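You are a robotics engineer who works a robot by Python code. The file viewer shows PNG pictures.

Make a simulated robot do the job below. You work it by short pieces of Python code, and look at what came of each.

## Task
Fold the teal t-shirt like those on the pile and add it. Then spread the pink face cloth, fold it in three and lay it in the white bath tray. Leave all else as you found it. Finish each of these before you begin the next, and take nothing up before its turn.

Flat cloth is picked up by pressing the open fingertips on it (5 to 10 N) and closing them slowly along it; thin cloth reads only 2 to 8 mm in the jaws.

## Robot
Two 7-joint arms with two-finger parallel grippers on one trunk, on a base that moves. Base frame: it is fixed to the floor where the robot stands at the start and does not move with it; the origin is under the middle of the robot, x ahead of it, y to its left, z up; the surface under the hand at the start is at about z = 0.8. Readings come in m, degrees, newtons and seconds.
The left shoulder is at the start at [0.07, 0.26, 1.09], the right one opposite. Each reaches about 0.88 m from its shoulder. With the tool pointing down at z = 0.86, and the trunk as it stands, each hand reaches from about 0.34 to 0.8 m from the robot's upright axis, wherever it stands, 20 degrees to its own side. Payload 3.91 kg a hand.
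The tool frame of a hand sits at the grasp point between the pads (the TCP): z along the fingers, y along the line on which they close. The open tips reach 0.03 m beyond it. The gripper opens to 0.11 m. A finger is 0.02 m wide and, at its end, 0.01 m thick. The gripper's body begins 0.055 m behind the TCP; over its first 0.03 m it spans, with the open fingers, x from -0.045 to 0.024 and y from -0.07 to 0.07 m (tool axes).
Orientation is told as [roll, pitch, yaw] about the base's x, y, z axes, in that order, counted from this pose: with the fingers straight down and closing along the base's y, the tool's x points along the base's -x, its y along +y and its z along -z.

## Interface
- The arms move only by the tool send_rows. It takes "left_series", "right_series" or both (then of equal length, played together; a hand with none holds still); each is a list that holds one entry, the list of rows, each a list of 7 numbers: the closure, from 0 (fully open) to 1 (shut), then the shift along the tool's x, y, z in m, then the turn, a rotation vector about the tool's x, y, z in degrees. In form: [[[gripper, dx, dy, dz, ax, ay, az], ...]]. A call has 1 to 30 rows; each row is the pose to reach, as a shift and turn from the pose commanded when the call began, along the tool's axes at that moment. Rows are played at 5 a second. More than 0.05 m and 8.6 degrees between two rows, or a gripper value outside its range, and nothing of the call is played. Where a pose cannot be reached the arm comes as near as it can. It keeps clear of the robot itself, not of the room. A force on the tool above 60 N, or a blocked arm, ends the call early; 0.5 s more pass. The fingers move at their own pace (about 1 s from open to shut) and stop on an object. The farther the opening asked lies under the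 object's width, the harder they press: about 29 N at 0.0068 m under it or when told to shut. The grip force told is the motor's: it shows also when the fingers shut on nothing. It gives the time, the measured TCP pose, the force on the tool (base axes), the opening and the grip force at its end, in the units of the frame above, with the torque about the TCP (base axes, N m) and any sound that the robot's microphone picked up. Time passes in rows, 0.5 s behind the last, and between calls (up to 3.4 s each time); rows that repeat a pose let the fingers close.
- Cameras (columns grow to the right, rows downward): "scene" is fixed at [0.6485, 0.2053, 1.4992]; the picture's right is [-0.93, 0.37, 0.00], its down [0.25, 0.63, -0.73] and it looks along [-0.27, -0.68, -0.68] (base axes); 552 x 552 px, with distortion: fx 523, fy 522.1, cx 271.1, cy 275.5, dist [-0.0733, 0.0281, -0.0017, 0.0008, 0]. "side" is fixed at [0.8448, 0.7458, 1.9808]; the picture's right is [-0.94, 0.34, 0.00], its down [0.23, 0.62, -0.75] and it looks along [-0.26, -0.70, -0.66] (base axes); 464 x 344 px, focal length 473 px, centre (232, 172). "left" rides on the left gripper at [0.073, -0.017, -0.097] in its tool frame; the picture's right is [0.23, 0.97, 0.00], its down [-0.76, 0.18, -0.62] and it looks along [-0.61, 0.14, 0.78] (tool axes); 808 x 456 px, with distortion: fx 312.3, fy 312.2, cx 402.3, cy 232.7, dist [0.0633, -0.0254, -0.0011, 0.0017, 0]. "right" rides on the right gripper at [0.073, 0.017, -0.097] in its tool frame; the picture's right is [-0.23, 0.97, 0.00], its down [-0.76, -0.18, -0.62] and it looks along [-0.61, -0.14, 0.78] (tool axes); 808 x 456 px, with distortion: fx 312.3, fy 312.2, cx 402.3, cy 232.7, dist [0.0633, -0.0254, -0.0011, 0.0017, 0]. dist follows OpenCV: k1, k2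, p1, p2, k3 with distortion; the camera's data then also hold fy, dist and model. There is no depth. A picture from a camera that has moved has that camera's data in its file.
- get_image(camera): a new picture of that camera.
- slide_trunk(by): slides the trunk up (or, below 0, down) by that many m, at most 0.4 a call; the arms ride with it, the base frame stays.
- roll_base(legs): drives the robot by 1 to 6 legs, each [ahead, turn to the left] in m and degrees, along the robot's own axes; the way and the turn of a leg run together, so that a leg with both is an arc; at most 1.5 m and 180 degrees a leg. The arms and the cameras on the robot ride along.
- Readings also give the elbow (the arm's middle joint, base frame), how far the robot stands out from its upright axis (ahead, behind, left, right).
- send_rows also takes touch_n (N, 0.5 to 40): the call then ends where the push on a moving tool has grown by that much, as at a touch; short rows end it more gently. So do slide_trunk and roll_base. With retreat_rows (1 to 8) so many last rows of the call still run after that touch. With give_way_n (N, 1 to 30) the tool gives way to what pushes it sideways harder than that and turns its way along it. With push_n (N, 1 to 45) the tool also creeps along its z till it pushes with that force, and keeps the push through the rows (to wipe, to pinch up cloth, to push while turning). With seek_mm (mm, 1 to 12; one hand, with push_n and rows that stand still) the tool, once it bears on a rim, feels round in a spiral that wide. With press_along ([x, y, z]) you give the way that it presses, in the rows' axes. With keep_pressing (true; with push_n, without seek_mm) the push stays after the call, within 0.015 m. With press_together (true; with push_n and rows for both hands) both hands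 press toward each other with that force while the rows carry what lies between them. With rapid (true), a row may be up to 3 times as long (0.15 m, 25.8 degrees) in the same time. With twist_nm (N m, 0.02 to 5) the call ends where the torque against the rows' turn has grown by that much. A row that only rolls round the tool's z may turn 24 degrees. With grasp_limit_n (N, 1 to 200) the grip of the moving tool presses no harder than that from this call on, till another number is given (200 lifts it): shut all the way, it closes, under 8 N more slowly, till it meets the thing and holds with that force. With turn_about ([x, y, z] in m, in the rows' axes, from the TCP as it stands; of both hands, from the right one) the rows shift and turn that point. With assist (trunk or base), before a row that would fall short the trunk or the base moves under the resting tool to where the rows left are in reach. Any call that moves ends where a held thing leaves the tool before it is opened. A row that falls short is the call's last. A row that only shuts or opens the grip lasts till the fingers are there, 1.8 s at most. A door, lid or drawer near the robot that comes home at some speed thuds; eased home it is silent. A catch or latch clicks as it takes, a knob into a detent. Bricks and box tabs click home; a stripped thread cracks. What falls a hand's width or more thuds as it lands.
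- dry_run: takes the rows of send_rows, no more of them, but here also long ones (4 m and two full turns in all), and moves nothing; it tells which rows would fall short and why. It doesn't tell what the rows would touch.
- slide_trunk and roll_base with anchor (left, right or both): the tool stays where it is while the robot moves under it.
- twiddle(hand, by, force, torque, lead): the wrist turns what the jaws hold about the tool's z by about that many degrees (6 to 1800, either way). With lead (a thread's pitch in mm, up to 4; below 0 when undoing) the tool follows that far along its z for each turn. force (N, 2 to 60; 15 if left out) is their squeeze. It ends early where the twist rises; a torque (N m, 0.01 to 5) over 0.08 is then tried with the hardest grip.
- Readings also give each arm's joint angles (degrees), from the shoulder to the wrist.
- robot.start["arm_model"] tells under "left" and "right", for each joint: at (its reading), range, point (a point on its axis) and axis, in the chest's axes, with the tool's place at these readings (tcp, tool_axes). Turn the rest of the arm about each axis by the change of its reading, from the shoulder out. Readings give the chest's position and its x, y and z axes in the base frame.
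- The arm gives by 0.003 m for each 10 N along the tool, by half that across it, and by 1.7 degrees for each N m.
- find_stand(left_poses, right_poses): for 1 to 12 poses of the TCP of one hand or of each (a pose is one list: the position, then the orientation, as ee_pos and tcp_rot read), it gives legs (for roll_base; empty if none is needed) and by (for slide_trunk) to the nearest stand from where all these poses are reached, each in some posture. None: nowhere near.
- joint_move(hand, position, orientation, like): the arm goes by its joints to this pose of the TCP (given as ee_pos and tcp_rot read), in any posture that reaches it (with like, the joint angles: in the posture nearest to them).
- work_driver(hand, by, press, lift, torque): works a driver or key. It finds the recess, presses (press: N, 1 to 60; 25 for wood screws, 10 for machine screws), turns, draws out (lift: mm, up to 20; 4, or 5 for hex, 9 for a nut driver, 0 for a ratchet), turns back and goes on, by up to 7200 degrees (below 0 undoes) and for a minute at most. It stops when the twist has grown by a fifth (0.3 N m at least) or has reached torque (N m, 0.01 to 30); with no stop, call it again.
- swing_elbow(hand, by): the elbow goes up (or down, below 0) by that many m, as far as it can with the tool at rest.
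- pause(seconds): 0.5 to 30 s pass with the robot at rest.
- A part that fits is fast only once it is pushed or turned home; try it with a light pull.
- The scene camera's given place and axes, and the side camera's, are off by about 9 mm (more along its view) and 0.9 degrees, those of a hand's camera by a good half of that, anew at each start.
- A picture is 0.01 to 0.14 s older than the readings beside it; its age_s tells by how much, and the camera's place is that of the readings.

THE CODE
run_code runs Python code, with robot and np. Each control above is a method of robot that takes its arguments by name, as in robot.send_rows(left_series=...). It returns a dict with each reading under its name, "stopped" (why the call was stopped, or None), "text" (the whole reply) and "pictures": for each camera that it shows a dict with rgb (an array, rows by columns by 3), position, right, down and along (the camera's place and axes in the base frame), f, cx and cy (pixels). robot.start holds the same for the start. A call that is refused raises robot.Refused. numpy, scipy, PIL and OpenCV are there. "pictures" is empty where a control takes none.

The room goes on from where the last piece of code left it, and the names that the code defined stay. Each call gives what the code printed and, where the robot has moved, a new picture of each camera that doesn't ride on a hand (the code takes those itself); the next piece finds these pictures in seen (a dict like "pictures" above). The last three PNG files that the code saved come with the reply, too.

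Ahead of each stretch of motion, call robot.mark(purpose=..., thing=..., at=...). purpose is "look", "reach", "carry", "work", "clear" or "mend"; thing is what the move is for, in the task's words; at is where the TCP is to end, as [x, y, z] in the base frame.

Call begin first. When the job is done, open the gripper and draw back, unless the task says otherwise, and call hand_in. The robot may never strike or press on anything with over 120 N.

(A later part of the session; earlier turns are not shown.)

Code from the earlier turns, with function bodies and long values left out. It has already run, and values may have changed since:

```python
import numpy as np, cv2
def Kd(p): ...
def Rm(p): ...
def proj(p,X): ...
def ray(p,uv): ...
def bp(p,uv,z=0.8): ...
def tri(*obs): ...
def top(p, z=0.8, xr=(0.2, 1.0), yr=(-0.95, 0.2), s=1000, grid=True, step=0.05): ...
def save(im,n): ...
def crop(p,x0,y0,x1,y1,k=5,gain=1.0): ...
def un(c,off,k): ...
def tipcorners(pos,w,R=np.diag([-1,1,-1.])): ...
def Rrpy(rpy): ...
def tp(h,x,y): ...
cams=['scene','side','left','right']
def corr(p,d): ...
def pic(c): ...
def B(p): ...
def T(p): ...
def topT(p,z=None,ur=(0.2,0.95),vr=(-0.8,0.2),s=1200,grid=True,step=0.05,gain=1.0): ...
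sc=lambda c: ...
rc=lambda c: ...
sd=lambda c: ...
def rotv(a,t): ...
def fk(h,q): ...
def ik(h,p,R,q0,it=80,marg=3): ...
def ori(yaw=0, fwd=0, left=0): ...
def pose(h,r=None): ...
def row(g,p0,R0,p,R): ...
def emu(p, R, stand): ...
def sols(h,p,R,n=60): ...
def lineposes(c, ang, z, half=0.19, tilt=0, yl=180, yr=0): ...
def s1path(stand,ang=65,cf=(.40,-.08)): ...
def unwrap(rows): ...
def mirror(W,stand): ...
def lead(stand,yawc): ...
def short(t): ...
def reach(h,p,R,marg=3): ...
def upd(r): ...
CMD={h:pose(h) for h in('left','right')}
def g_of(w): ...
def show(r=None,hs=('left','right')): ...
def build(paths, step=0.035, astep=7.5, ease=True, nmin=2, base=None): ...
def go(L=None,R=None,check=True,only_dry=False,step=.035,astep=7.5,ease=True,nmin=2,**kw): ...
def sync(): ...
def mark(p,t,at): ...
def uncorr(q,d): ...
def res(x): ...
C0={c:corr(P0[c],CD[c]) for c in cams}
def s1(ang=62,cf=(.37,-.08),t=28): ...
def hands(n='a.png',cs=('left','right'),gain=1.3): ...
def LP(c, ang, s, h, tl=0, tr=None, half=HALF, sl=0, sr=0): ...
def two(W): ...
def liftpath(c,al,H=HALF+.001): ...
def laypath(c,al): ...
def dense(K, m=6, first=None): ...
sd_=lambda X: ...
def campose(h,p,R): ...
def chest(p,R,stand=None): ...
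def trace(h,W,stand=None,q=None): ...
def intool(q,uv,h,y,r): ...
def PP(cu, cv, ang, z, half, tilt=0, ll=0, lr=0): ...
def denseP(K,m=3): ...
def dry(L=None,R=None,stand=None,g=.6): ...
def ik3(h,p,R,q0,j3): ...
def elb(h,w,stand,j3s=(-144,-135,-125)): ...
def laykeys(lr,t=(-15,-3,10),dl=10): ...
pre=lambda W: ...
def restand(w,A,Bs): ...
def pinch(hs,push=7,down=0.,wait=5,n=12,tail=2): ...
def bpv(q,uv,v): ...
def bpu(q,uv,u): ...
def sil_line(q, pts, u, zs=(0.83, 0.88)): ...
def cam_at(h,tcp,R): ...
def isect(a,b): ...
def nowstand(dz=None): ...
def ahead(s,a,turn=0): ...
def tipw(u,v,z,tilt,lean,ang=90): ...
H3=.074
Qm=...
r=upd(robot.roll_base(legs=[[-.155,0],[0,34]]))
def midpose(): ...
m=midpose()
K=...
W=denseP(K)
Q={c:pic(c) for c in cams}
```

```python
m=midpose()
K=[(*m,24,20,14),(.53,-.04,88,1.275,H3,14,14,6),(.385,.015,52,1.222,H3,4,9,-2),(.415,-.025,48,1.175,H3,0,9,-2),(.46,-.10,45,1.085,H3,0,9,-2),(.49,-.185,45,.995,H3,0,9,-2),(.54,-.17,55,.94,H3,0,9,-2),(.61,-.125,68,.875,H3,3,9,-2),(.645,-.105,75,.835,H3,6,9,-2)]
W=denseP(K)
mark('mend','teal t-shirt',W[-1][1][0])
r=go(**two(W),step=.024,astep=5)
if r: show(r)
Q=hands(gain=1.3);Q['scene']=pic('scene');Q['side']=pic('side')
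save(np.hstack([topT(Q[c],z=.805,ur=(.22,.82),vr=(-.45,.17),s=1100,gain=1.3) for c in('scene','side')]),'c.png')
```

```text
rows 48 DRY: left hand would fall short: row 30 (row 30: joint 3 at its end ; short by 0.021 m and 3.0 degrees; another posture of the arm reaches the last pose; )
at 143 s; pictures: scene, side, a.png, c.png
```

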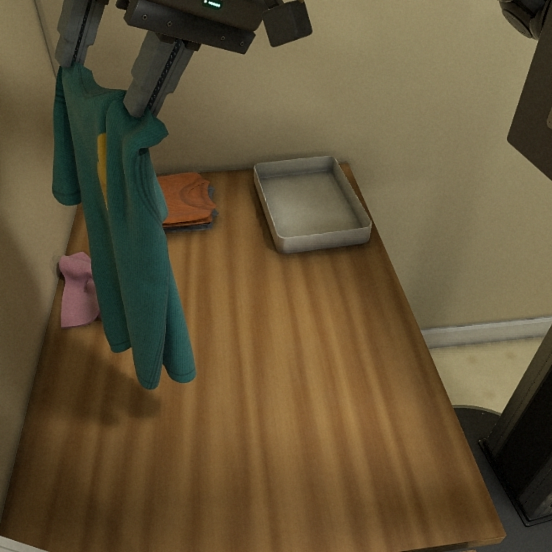

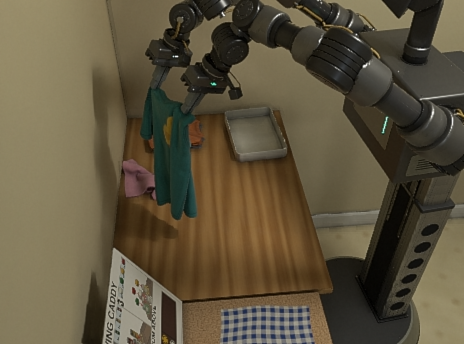

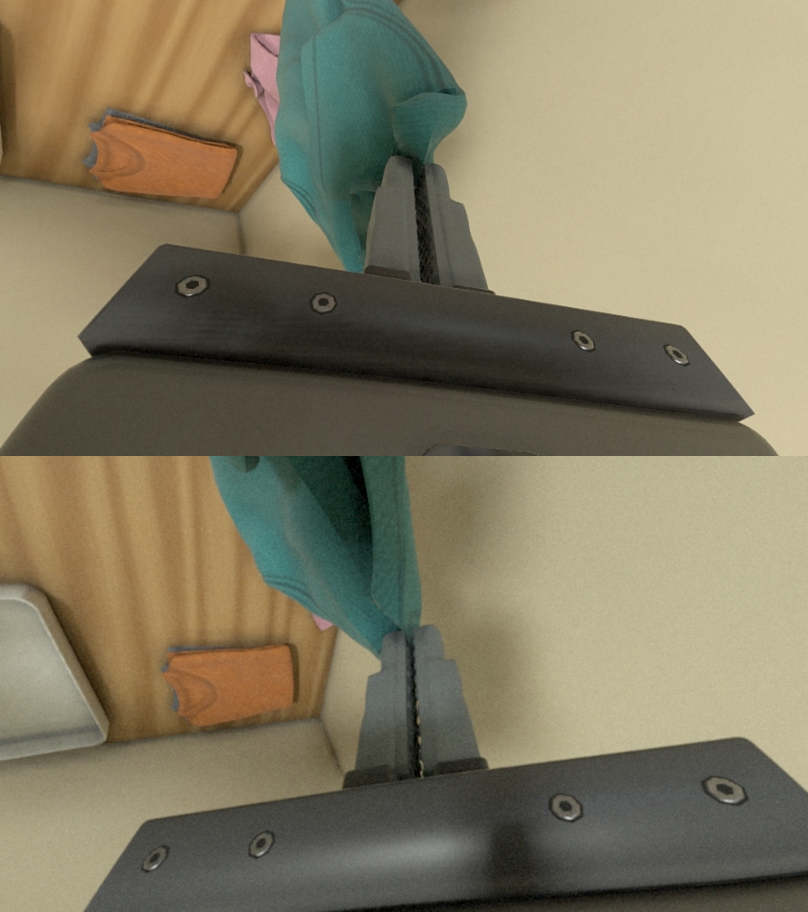

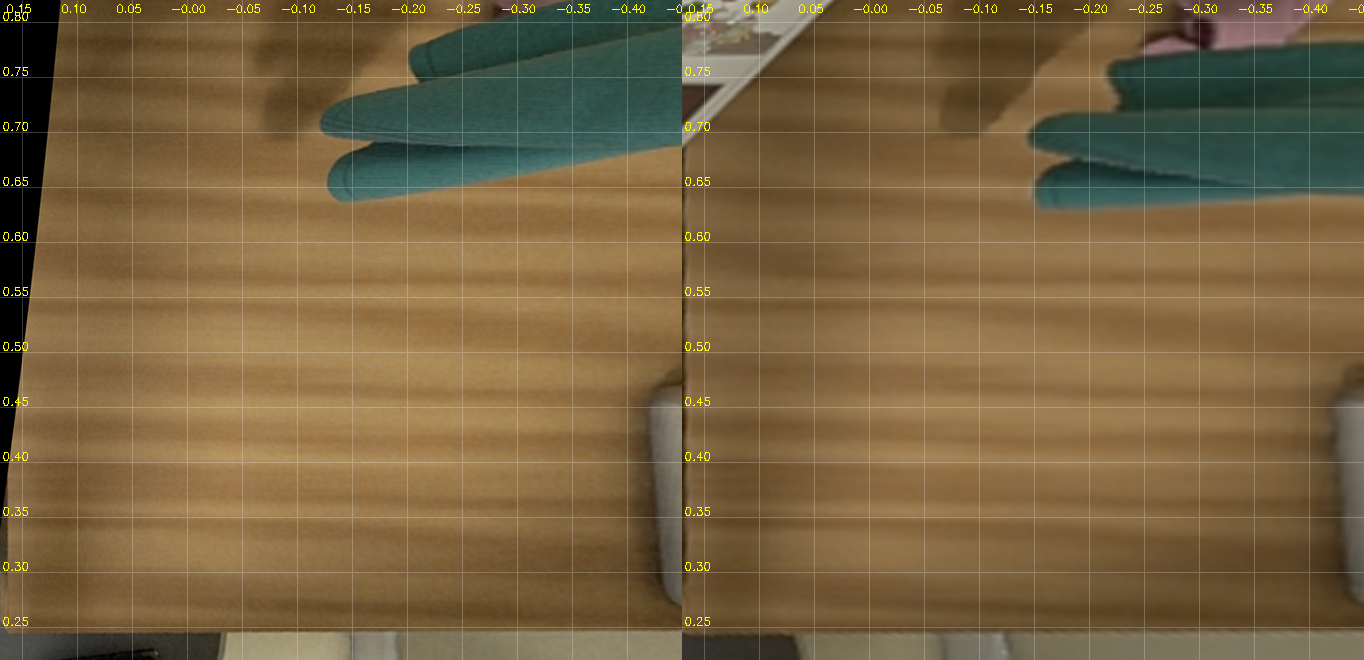

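```python
K[-2]=(.595,-.125,68,.875,H3,7,11,-2);K[-1]=(.625,-.10,76,.838,H3,14,12,0)
W=denseP(K)
r=go(**two(W),step=.024,astep=5)
if r:
    show(r)
    Q=hands(gain=1.3);Q['scene']=pic('scene');Q['side']=pic('side')
    save(np.hstack([topT(Q[c],z=.805,ur=(.22,.82),vr=(-.45,.17),s=1100,gain=1.3) for c in('scene','side')]),'c.png')
```

```text
t 153.7 stopped: None base [-0.0326, -0.1162, -8.2] chest z 1.2981
  left TCP [ 0.6375 -0.0217  0.8668] tip [ 0.643  -0.0294  0.8383] z [ 0.18 -0.26 -0.95] x [ 0.28  0.94 -0.2 ] F [ 0.5 -0.7  0.2] w 0.0036 gf 25.1 q [82, -1, -122, 51, -40, 13, 40] elb [0.41 0.16 1.23]
  right TCP [ 0.5999 -0.1707  0.8675] tip [ 0.6069 -0.1724  0.8384] z [ 0.23 -0.06 -0.97] x [0.25 0.97 0.  ] F [-1.1 -0.2 -2.1] w 0.0022 gf 18.0 q [86, 6, -124, 75, -57, -9, -87] elb [ 0.47 -0.34  1.26]
at 154 s; pictures: scene, side, a.png, c.png
```

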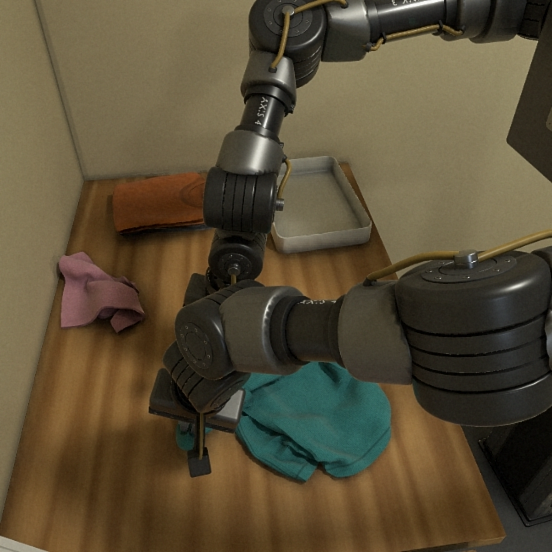

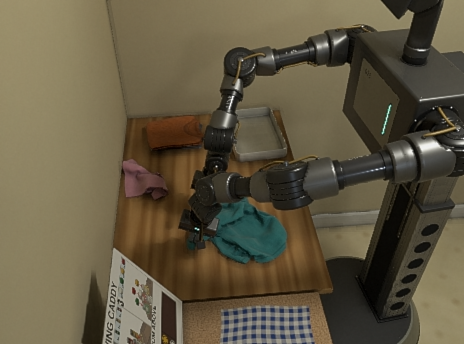

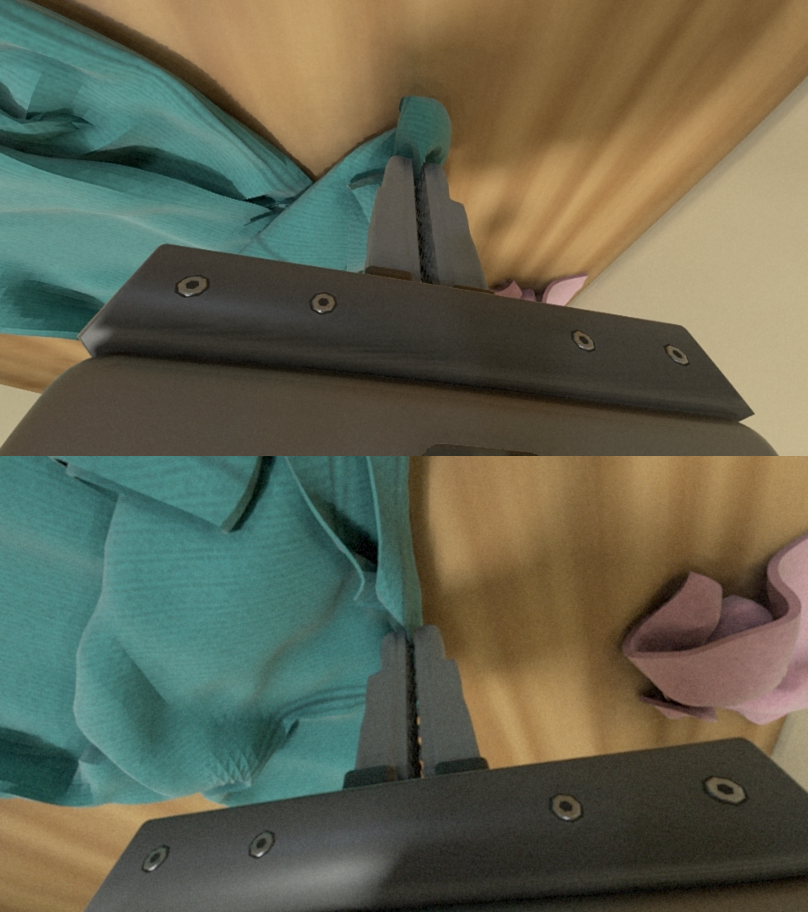

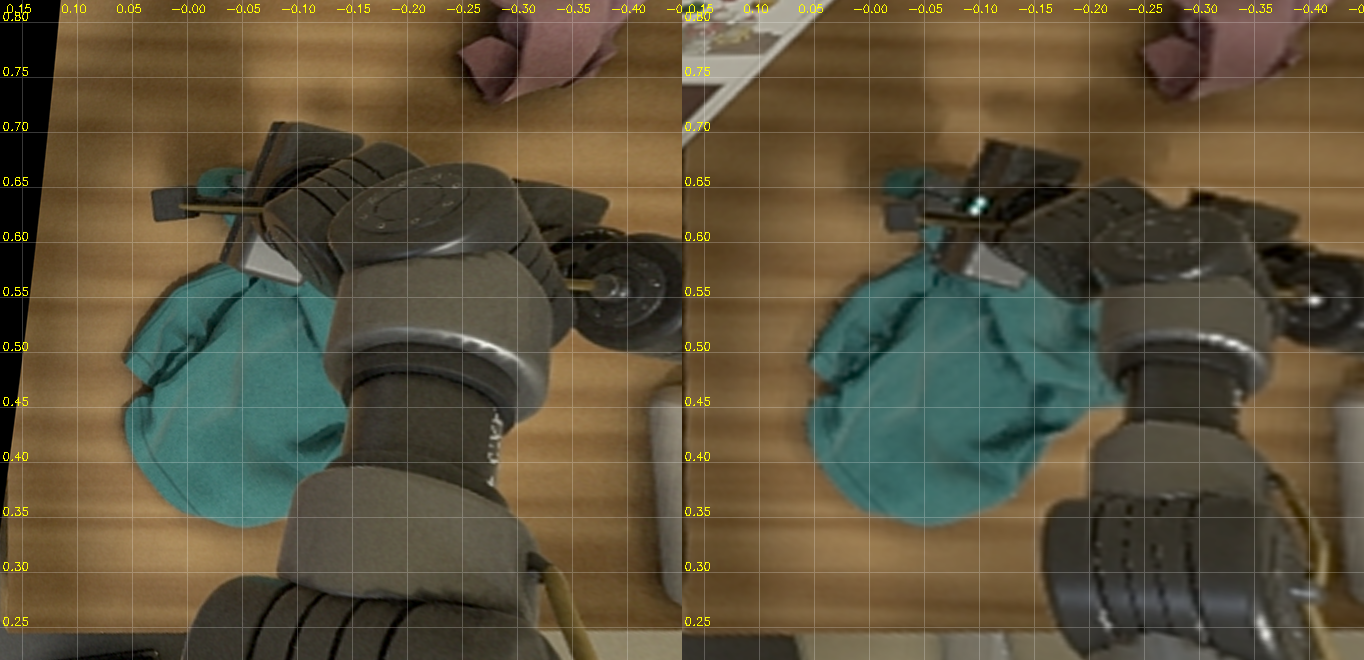

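```python
(pl,Rl),(pr,Rr)=CMD['left'],CMD['right']
g4=g_of(.04)
Lw=[(pl+[0,0,.008],Rl,g_of(.025)),(pl+[-.005,.005,.05],Rl,g4),((.56,.03,1.0),ori(225,3,-5),g_of(.07)),((.47,.03,1.06),ori(195,0,0),g_of(.09))]
Rw=[(pr+[0,0,.008],Rr,g_of(.025)),(pr+[0,-.005,.05],Rr,g4),((.585,-.21,1.0),ori(220,3,0),g_of(.07)),((.56,-.24,1.06),ori(180,0,0),g_of(.09))]
mark('mend','teal t-shirt',Rw[-1][0])
r=go(L=Lw[:2],R=Rw[:2],step=.015,ease=False)
r=go(L=Lw[2:],R=Rw[2:],step=.035,astep=8,ease=False);show(r)
Q=hands(gain=1.3);Q['scene']=pic('scene');Q['side']=pic('side')
save(np.hstack([topT(Q[c],z=.808,ur=(.28,.72),vr=(-.33,.12),s=1500,gain=1.4) for c in('left','right')]),'b.png')
save(np.hstack([topT(Q[c],z=.808,ur=(.28,.72),vr=(-.33,.12),s=1500,gain=1.4) for c in('scene','side')]),'c.png')
```

```text
t 158.5 stopped: None base [-0.0326, -0.1162, -8.2] chest z 1.2995
  left TCP [0.47   0.0284 1.0601] tip [0.4701 0.0285 1.0301] z [ 0.  0. -1.] x [0.97 0.26 0.  ] F [ 0.6 -0.4  0. ] w 0.09 gf 0.0 q [115, 8, -124, 106, -55, 16, 14] elb [0.38 0.22 1.44]
  right TCP [ 0.5598 -0.2409  1.0597] tip [ 0.5598 -0.2408  1.0297] z [ 0.  0. -1.] x [1. 0. 0.] F [-1.2 -0.8 -3.2] w 0.0896 gf 0.1 q [107, 22, -115, 96, -70, 14, -10] elb [ 0.45 -0.44  1.39]
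at 158 s; pictures: scene, side, a.png, b.png, c.png
```

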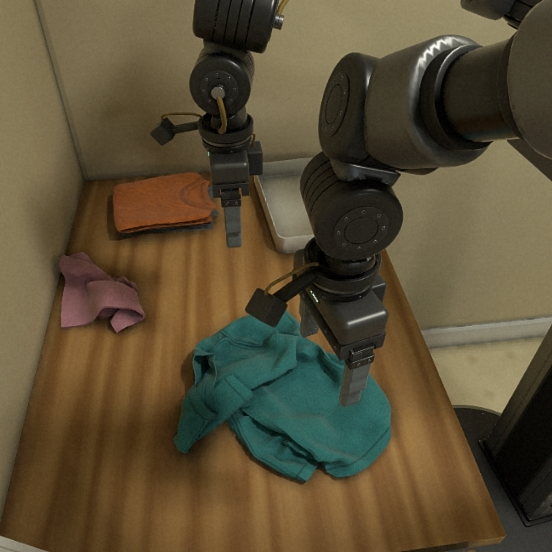

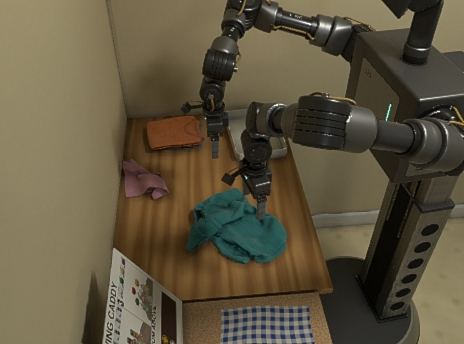

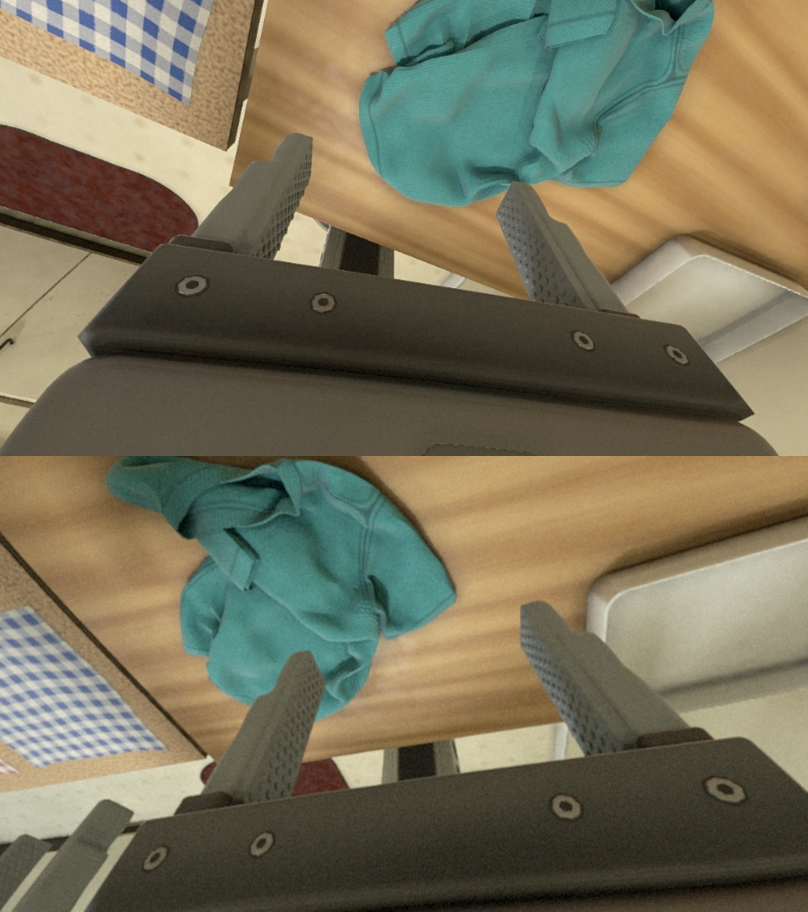

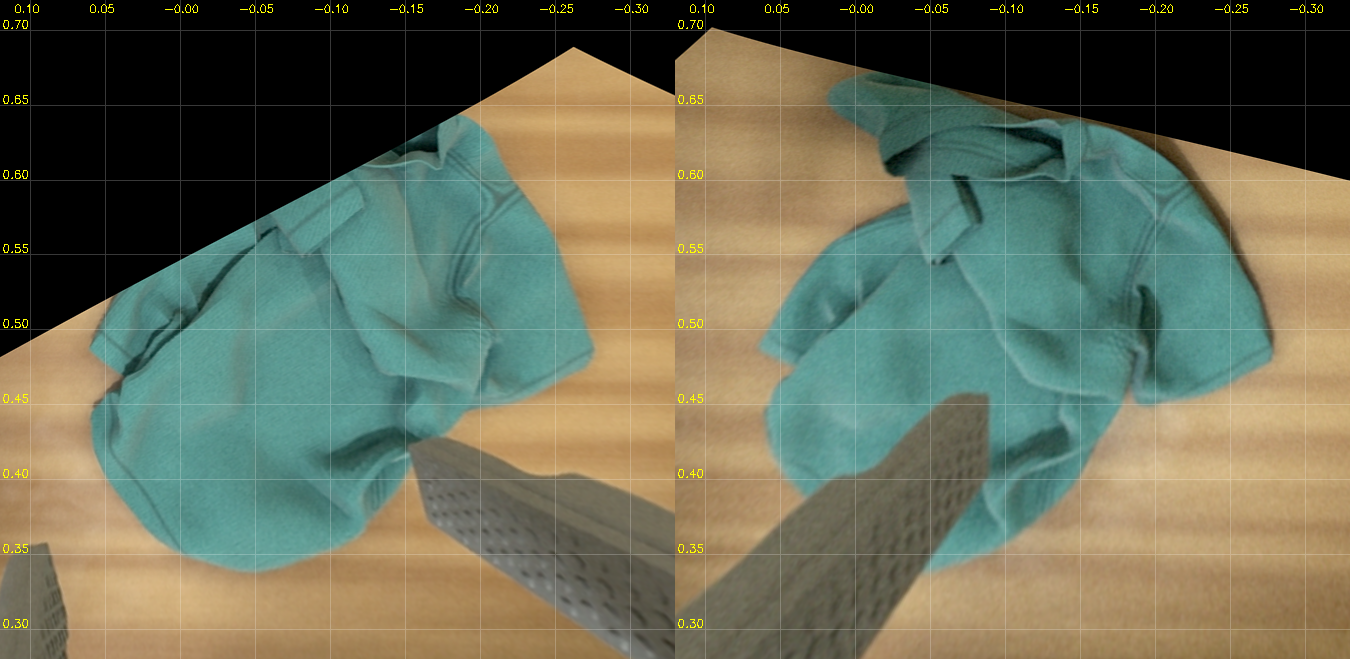

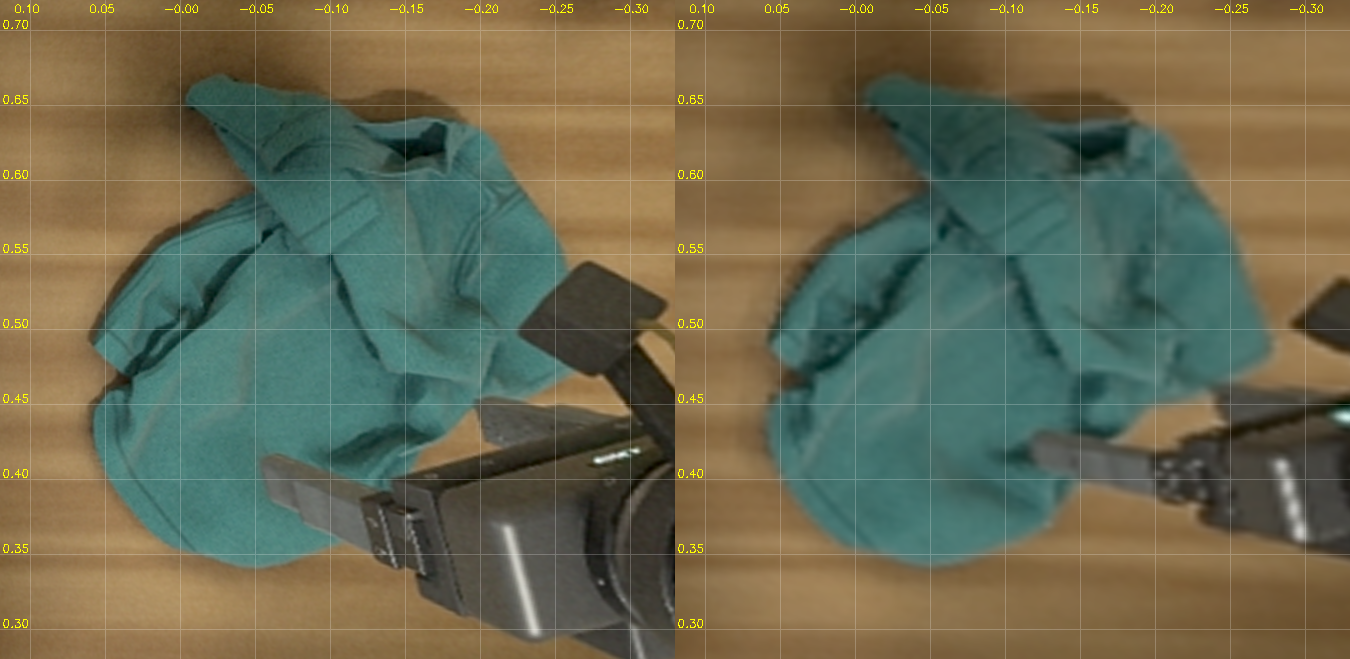

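```python
def zoom(q,x0,y0,x1,y1,k,gam=1.2,con=1.6):
    im=crop(q,x0,y0,x1,y1,k).astype(float);m=im.mean((0,1));return np.clip((im-m)*con+m*gam,0,255).astype(np.uint8)
save(zoom(Q['left'],400,90,640,220,6),'a.png');save(zoom(Q['right'],270,130,470,280,6),'b.png')
```

```text
at 158 s; pictures: a.png, b.png
```

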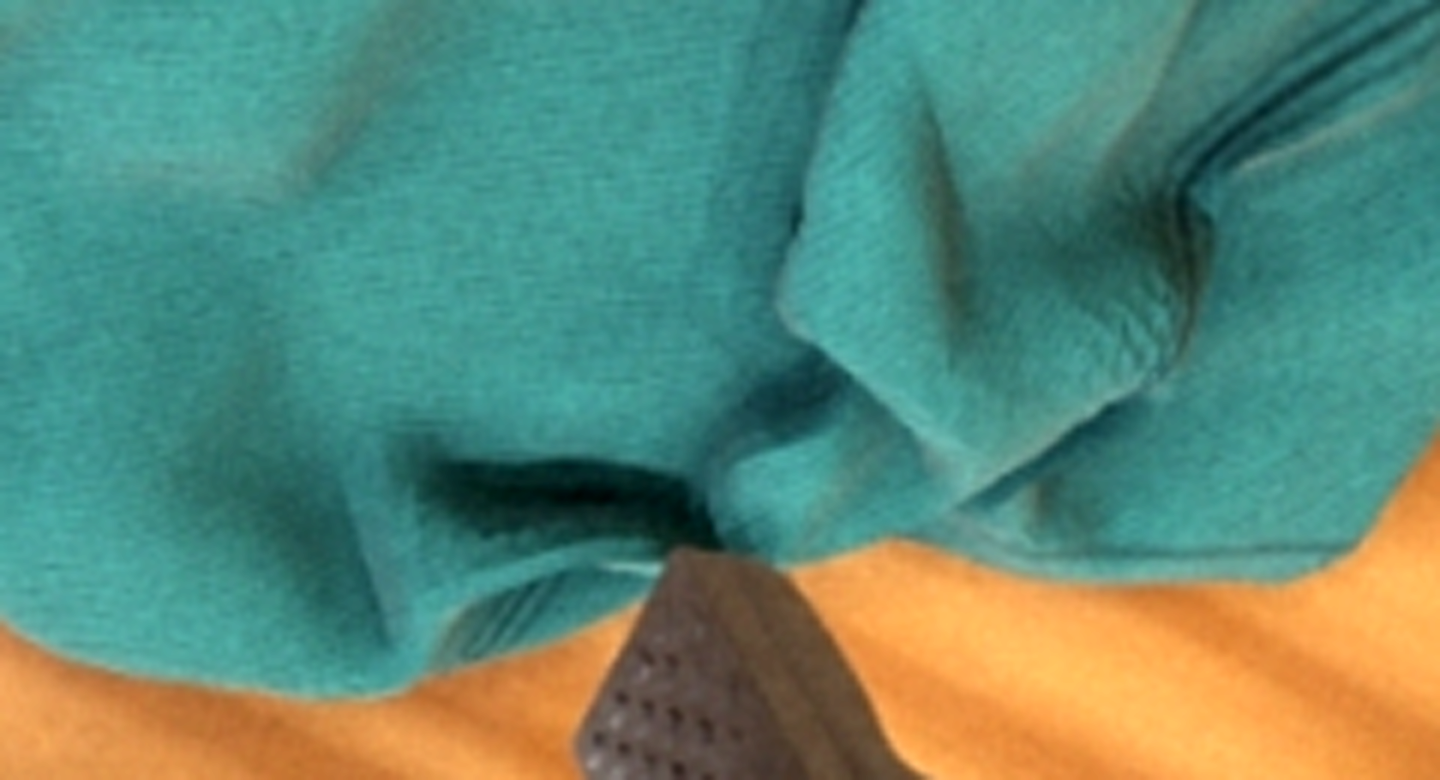

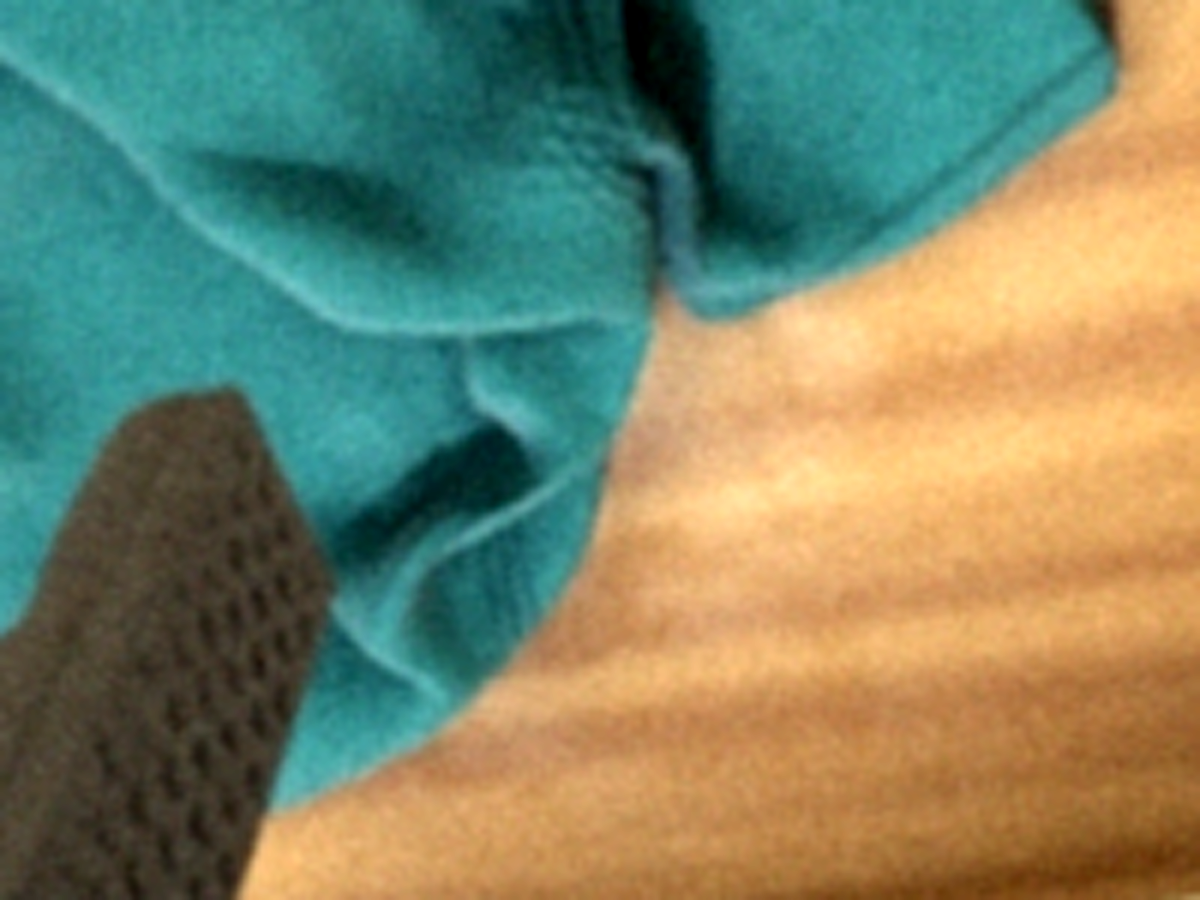

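```python
save(zoom(Q['scene'],165,310,345,490,7,1.3),'a.png');save(zoom(Q['right'],95,0,335,220,6),'b.png');save(zoom(Q['left'],350,0,650,130,5),'c.png')
```

```text
at 158 s; pictures: a.png, b.png, c.png
```

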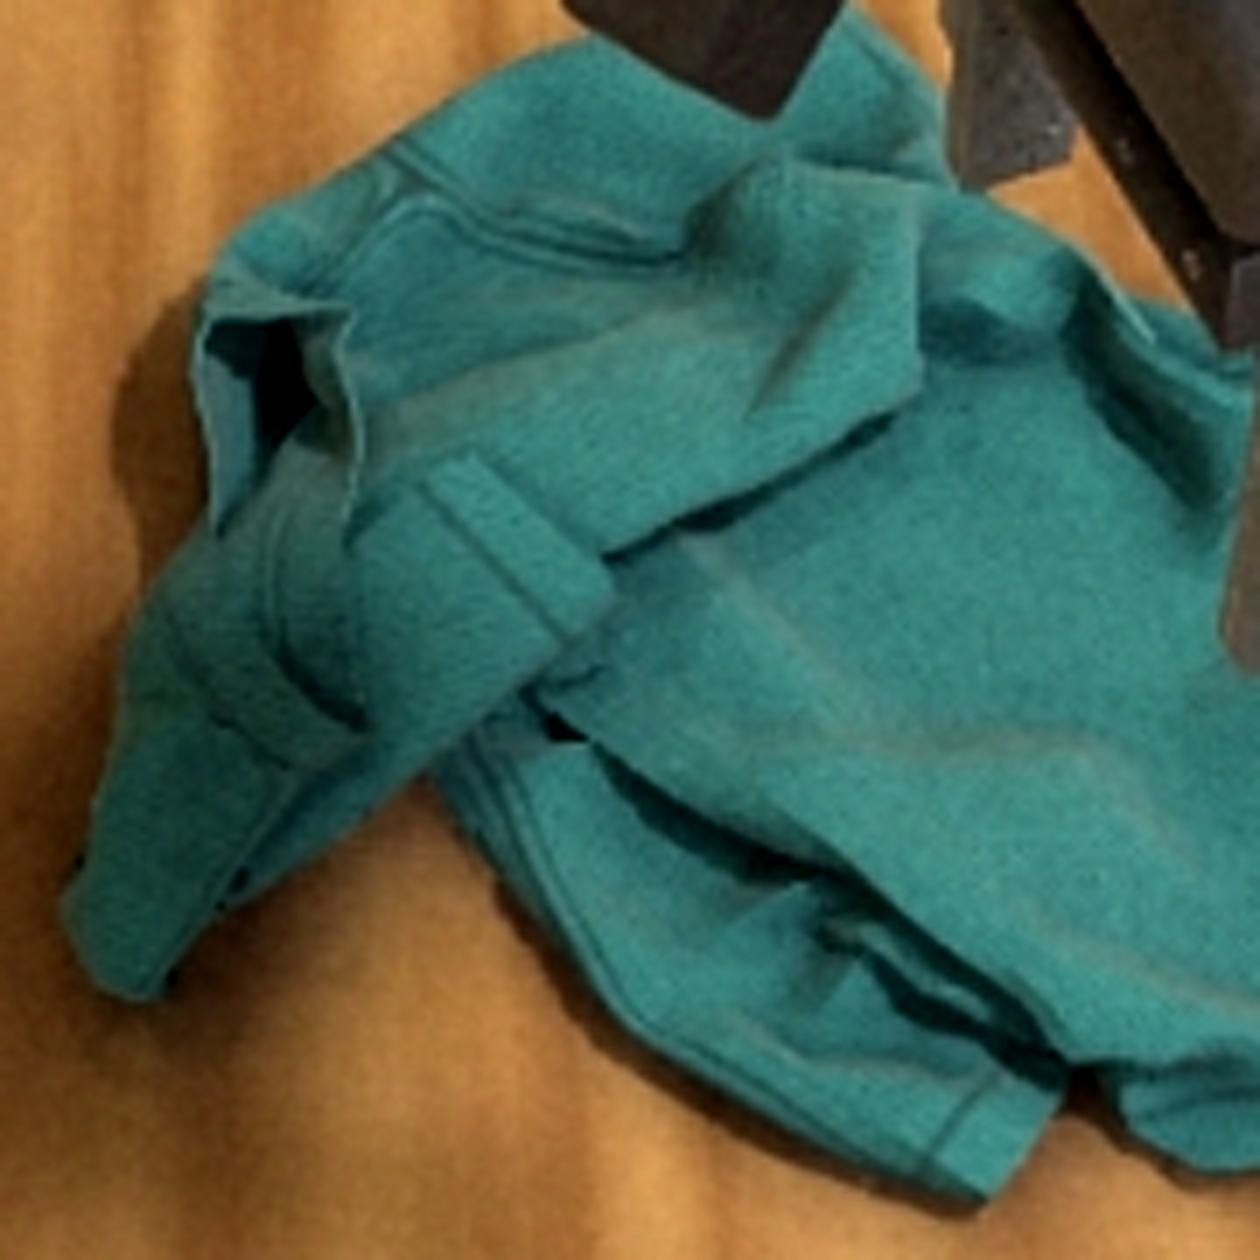

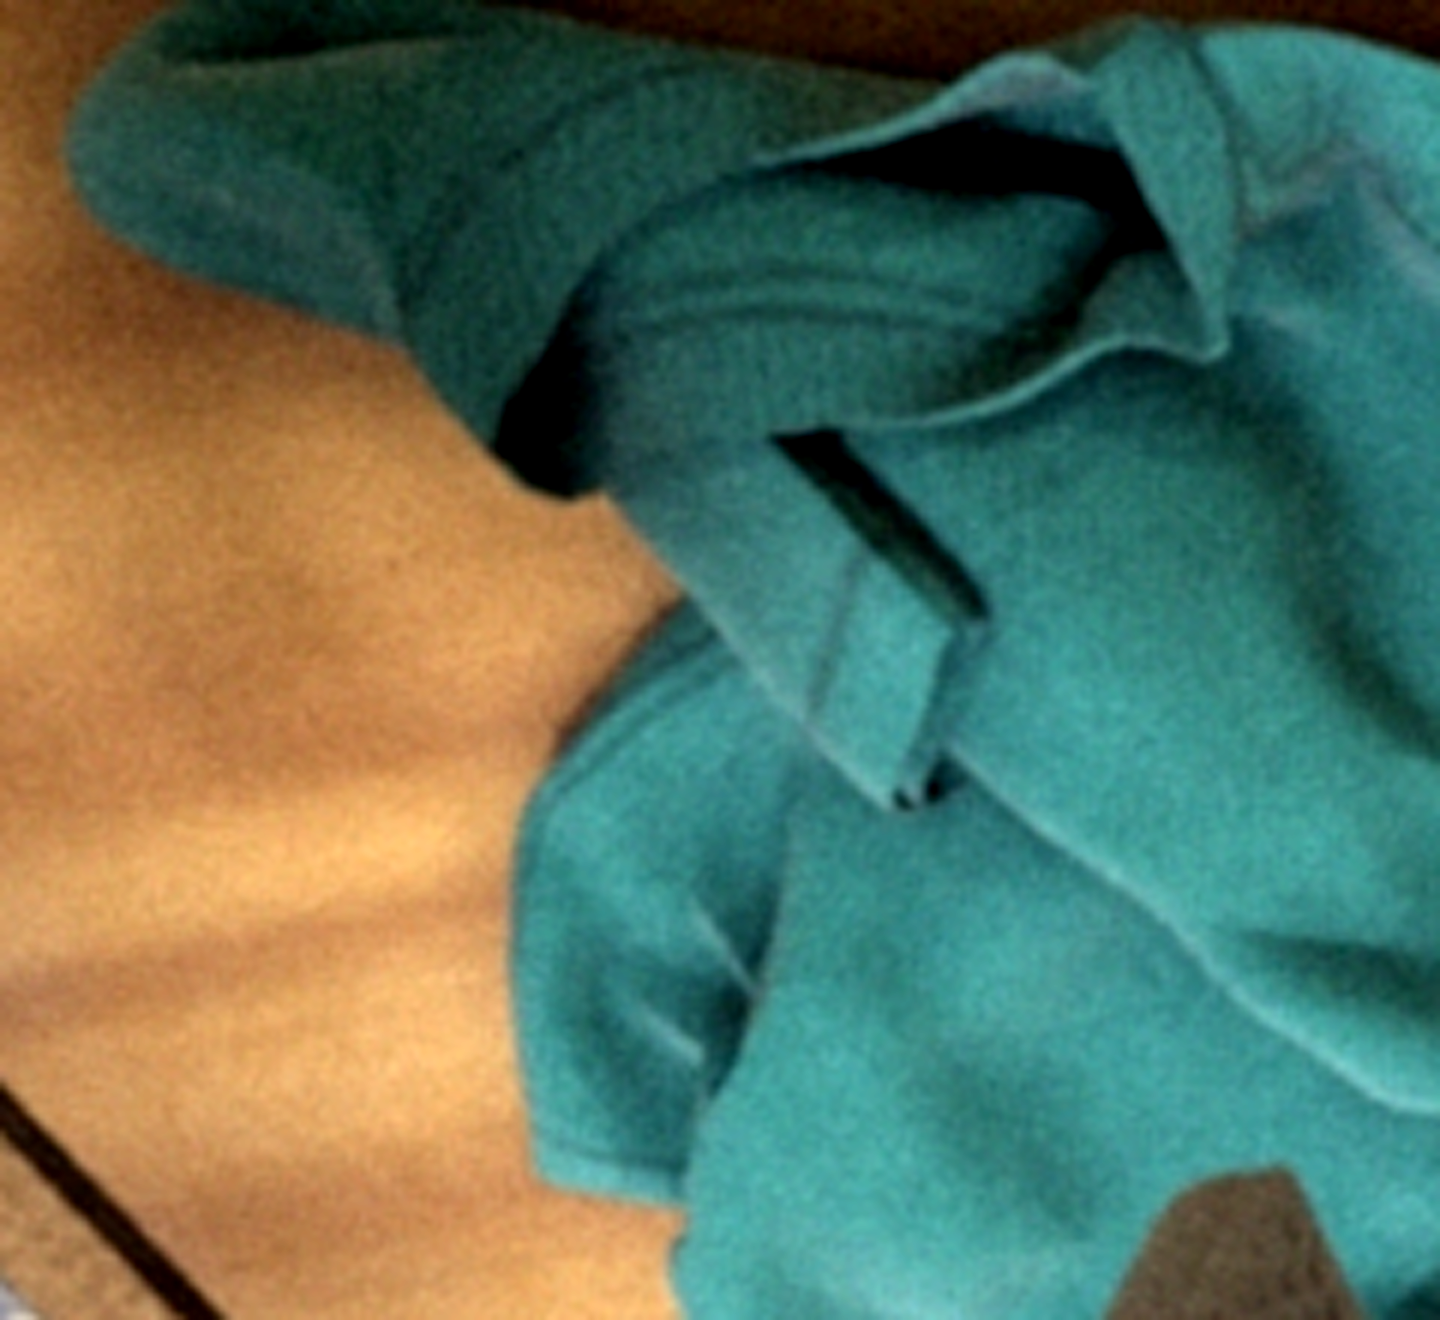

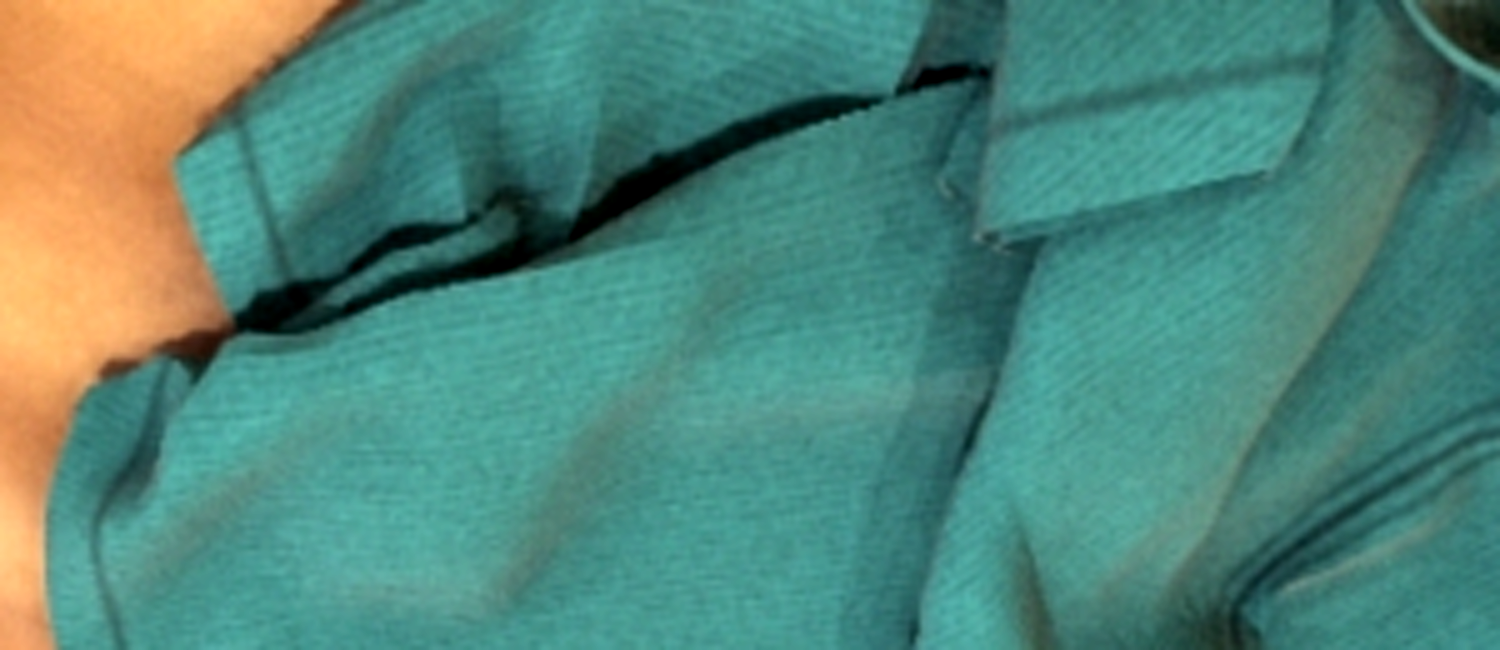

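```python
za=lambda c:un(c,(165,310),7);zb=lambda c:un(c,(95,0),6);zc=lambda c:un(c,(350,0),5)
for nm,a,b,c in [('tip',(472,455),(948,625),(1272,172)),('stitch R',(415,483),(866,552),(1322,60)),('cuff fold',(612,575),(893,803),(978,235)),('stitch L',(567,642),(808,718),(997,133)),('hem corner',(988,1200),(540,1178),(175,160)),('body fold',(612,556),(945,748),(1035,258))]:
    X,e=tri((Q['scene'],za(a)),(Q['right'],zb(b)),(Q['left'],zc(c)));print(nm,T(X).round(3),np.round(e,4))
X,e=tri((Q['right'],(456,141)),(Q['left'],(626,182)));print('L tip',T(X).round(3),e)
X,e=tri((Q['right'],zb((1215,360))),(Q['scene'],za((350,312))));print('collar tip',T(X).round(3),e)
X,e=tri((Q['right'],zb((70,160))),(Q['scene'],za((140,1000))));print('shoulder',T(X).round(3),e)
```

```text
tip [ 0.577 -0.1    0.851] [0.0008 0.0017 0.0019]
stitch R [ 0.59  -0.094  0.852] [0.0005 0.0009 0.001 ]
cuff fold [ 0.55  -0.07   0.841] [0.0029 0.0031 0.0037]
stitch L [ 0.563 -0.062  0.835] [0.0021 0.0048 0.0027]
hem corner [0.489 0.06  0.813] [0.0005 0.0007 0.0011]
body fold [ 0.552 -0.081  0.835] [0.0033 0.0061 0.0028]
L tip [ 0.486 -0.278  0.809] [0.001159396228636438, 0.0011593962286365422]
collar tip [ 0.602 -0.151  0.841] [0.0003870007471456816, 0.0003870007471457225]
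shoulder [0.655 0.004 0.823] [0.0031343050467340966, 0.0031343050467342276]
at 158 s; pictures: none, as the robot has not moved
```

```python
def tipp(p,R): return (np.asarray(p,float)-.03*R[:,2],R)
e1=np.array([.85,-.53,0]);e2=np.array([-.53,-.85,0])
hc=np.array([.489,.060,0])+.020*e1+.008*e2
RLh=ori(148);RRc=ori(180,0,45)
g36,g30=g_of(.036),g_of(.03)
Lw=[(*tipp(hc+[-.01,0,.93],ori(165)),g_of(.05)),(*tipp(hc+[0,0,.832],RLh),g36)]
Rw=[(*tipp((.572,-.165,.94),ori(180,0,28)),g_of(.05)),(*tipp((.578,-.112,.857),RRc),g30)]
mark('mend','teal t-shirt',Rw[-1][0])
r=go(L=Lw,R=Rw,step=.03,astep=7)
if r:
    show(r);Q2=hands(gain=1.4);Q2['scene']=pic('scene')
```

```text
t 160.8 stopped: None base [-0.0326, -0.1162, -8.2] chest z 1.2999
  left TCP [0.5013 0.0414 0.8624] tip [0.5012 0.0415 0.8324] z [-0.  0. -1.] x [ 0.85 -0.53 -0.  ] F [ 0.4 -0.4  0.1] w 0.0358 gf 0.0 q [89, 5, -129, 84, -51, 3, -49] elb [0.41 0.2  1.27]
  right TCP [ 0.5776 -0.1339  0.878 ] tip [ 0.5777 -0.1128  0.8567] z [ 0.    0.7  -0.71] x [1. 0. 0.] F [-1.  -0.9 -3.4] w 0.0296 gf 0.0 q [72, 28, -106, 78, -25, 14, -32] elb [ 0.44 -0.48  1.18]
at 161 s; pictures: scene, side, a.png
```

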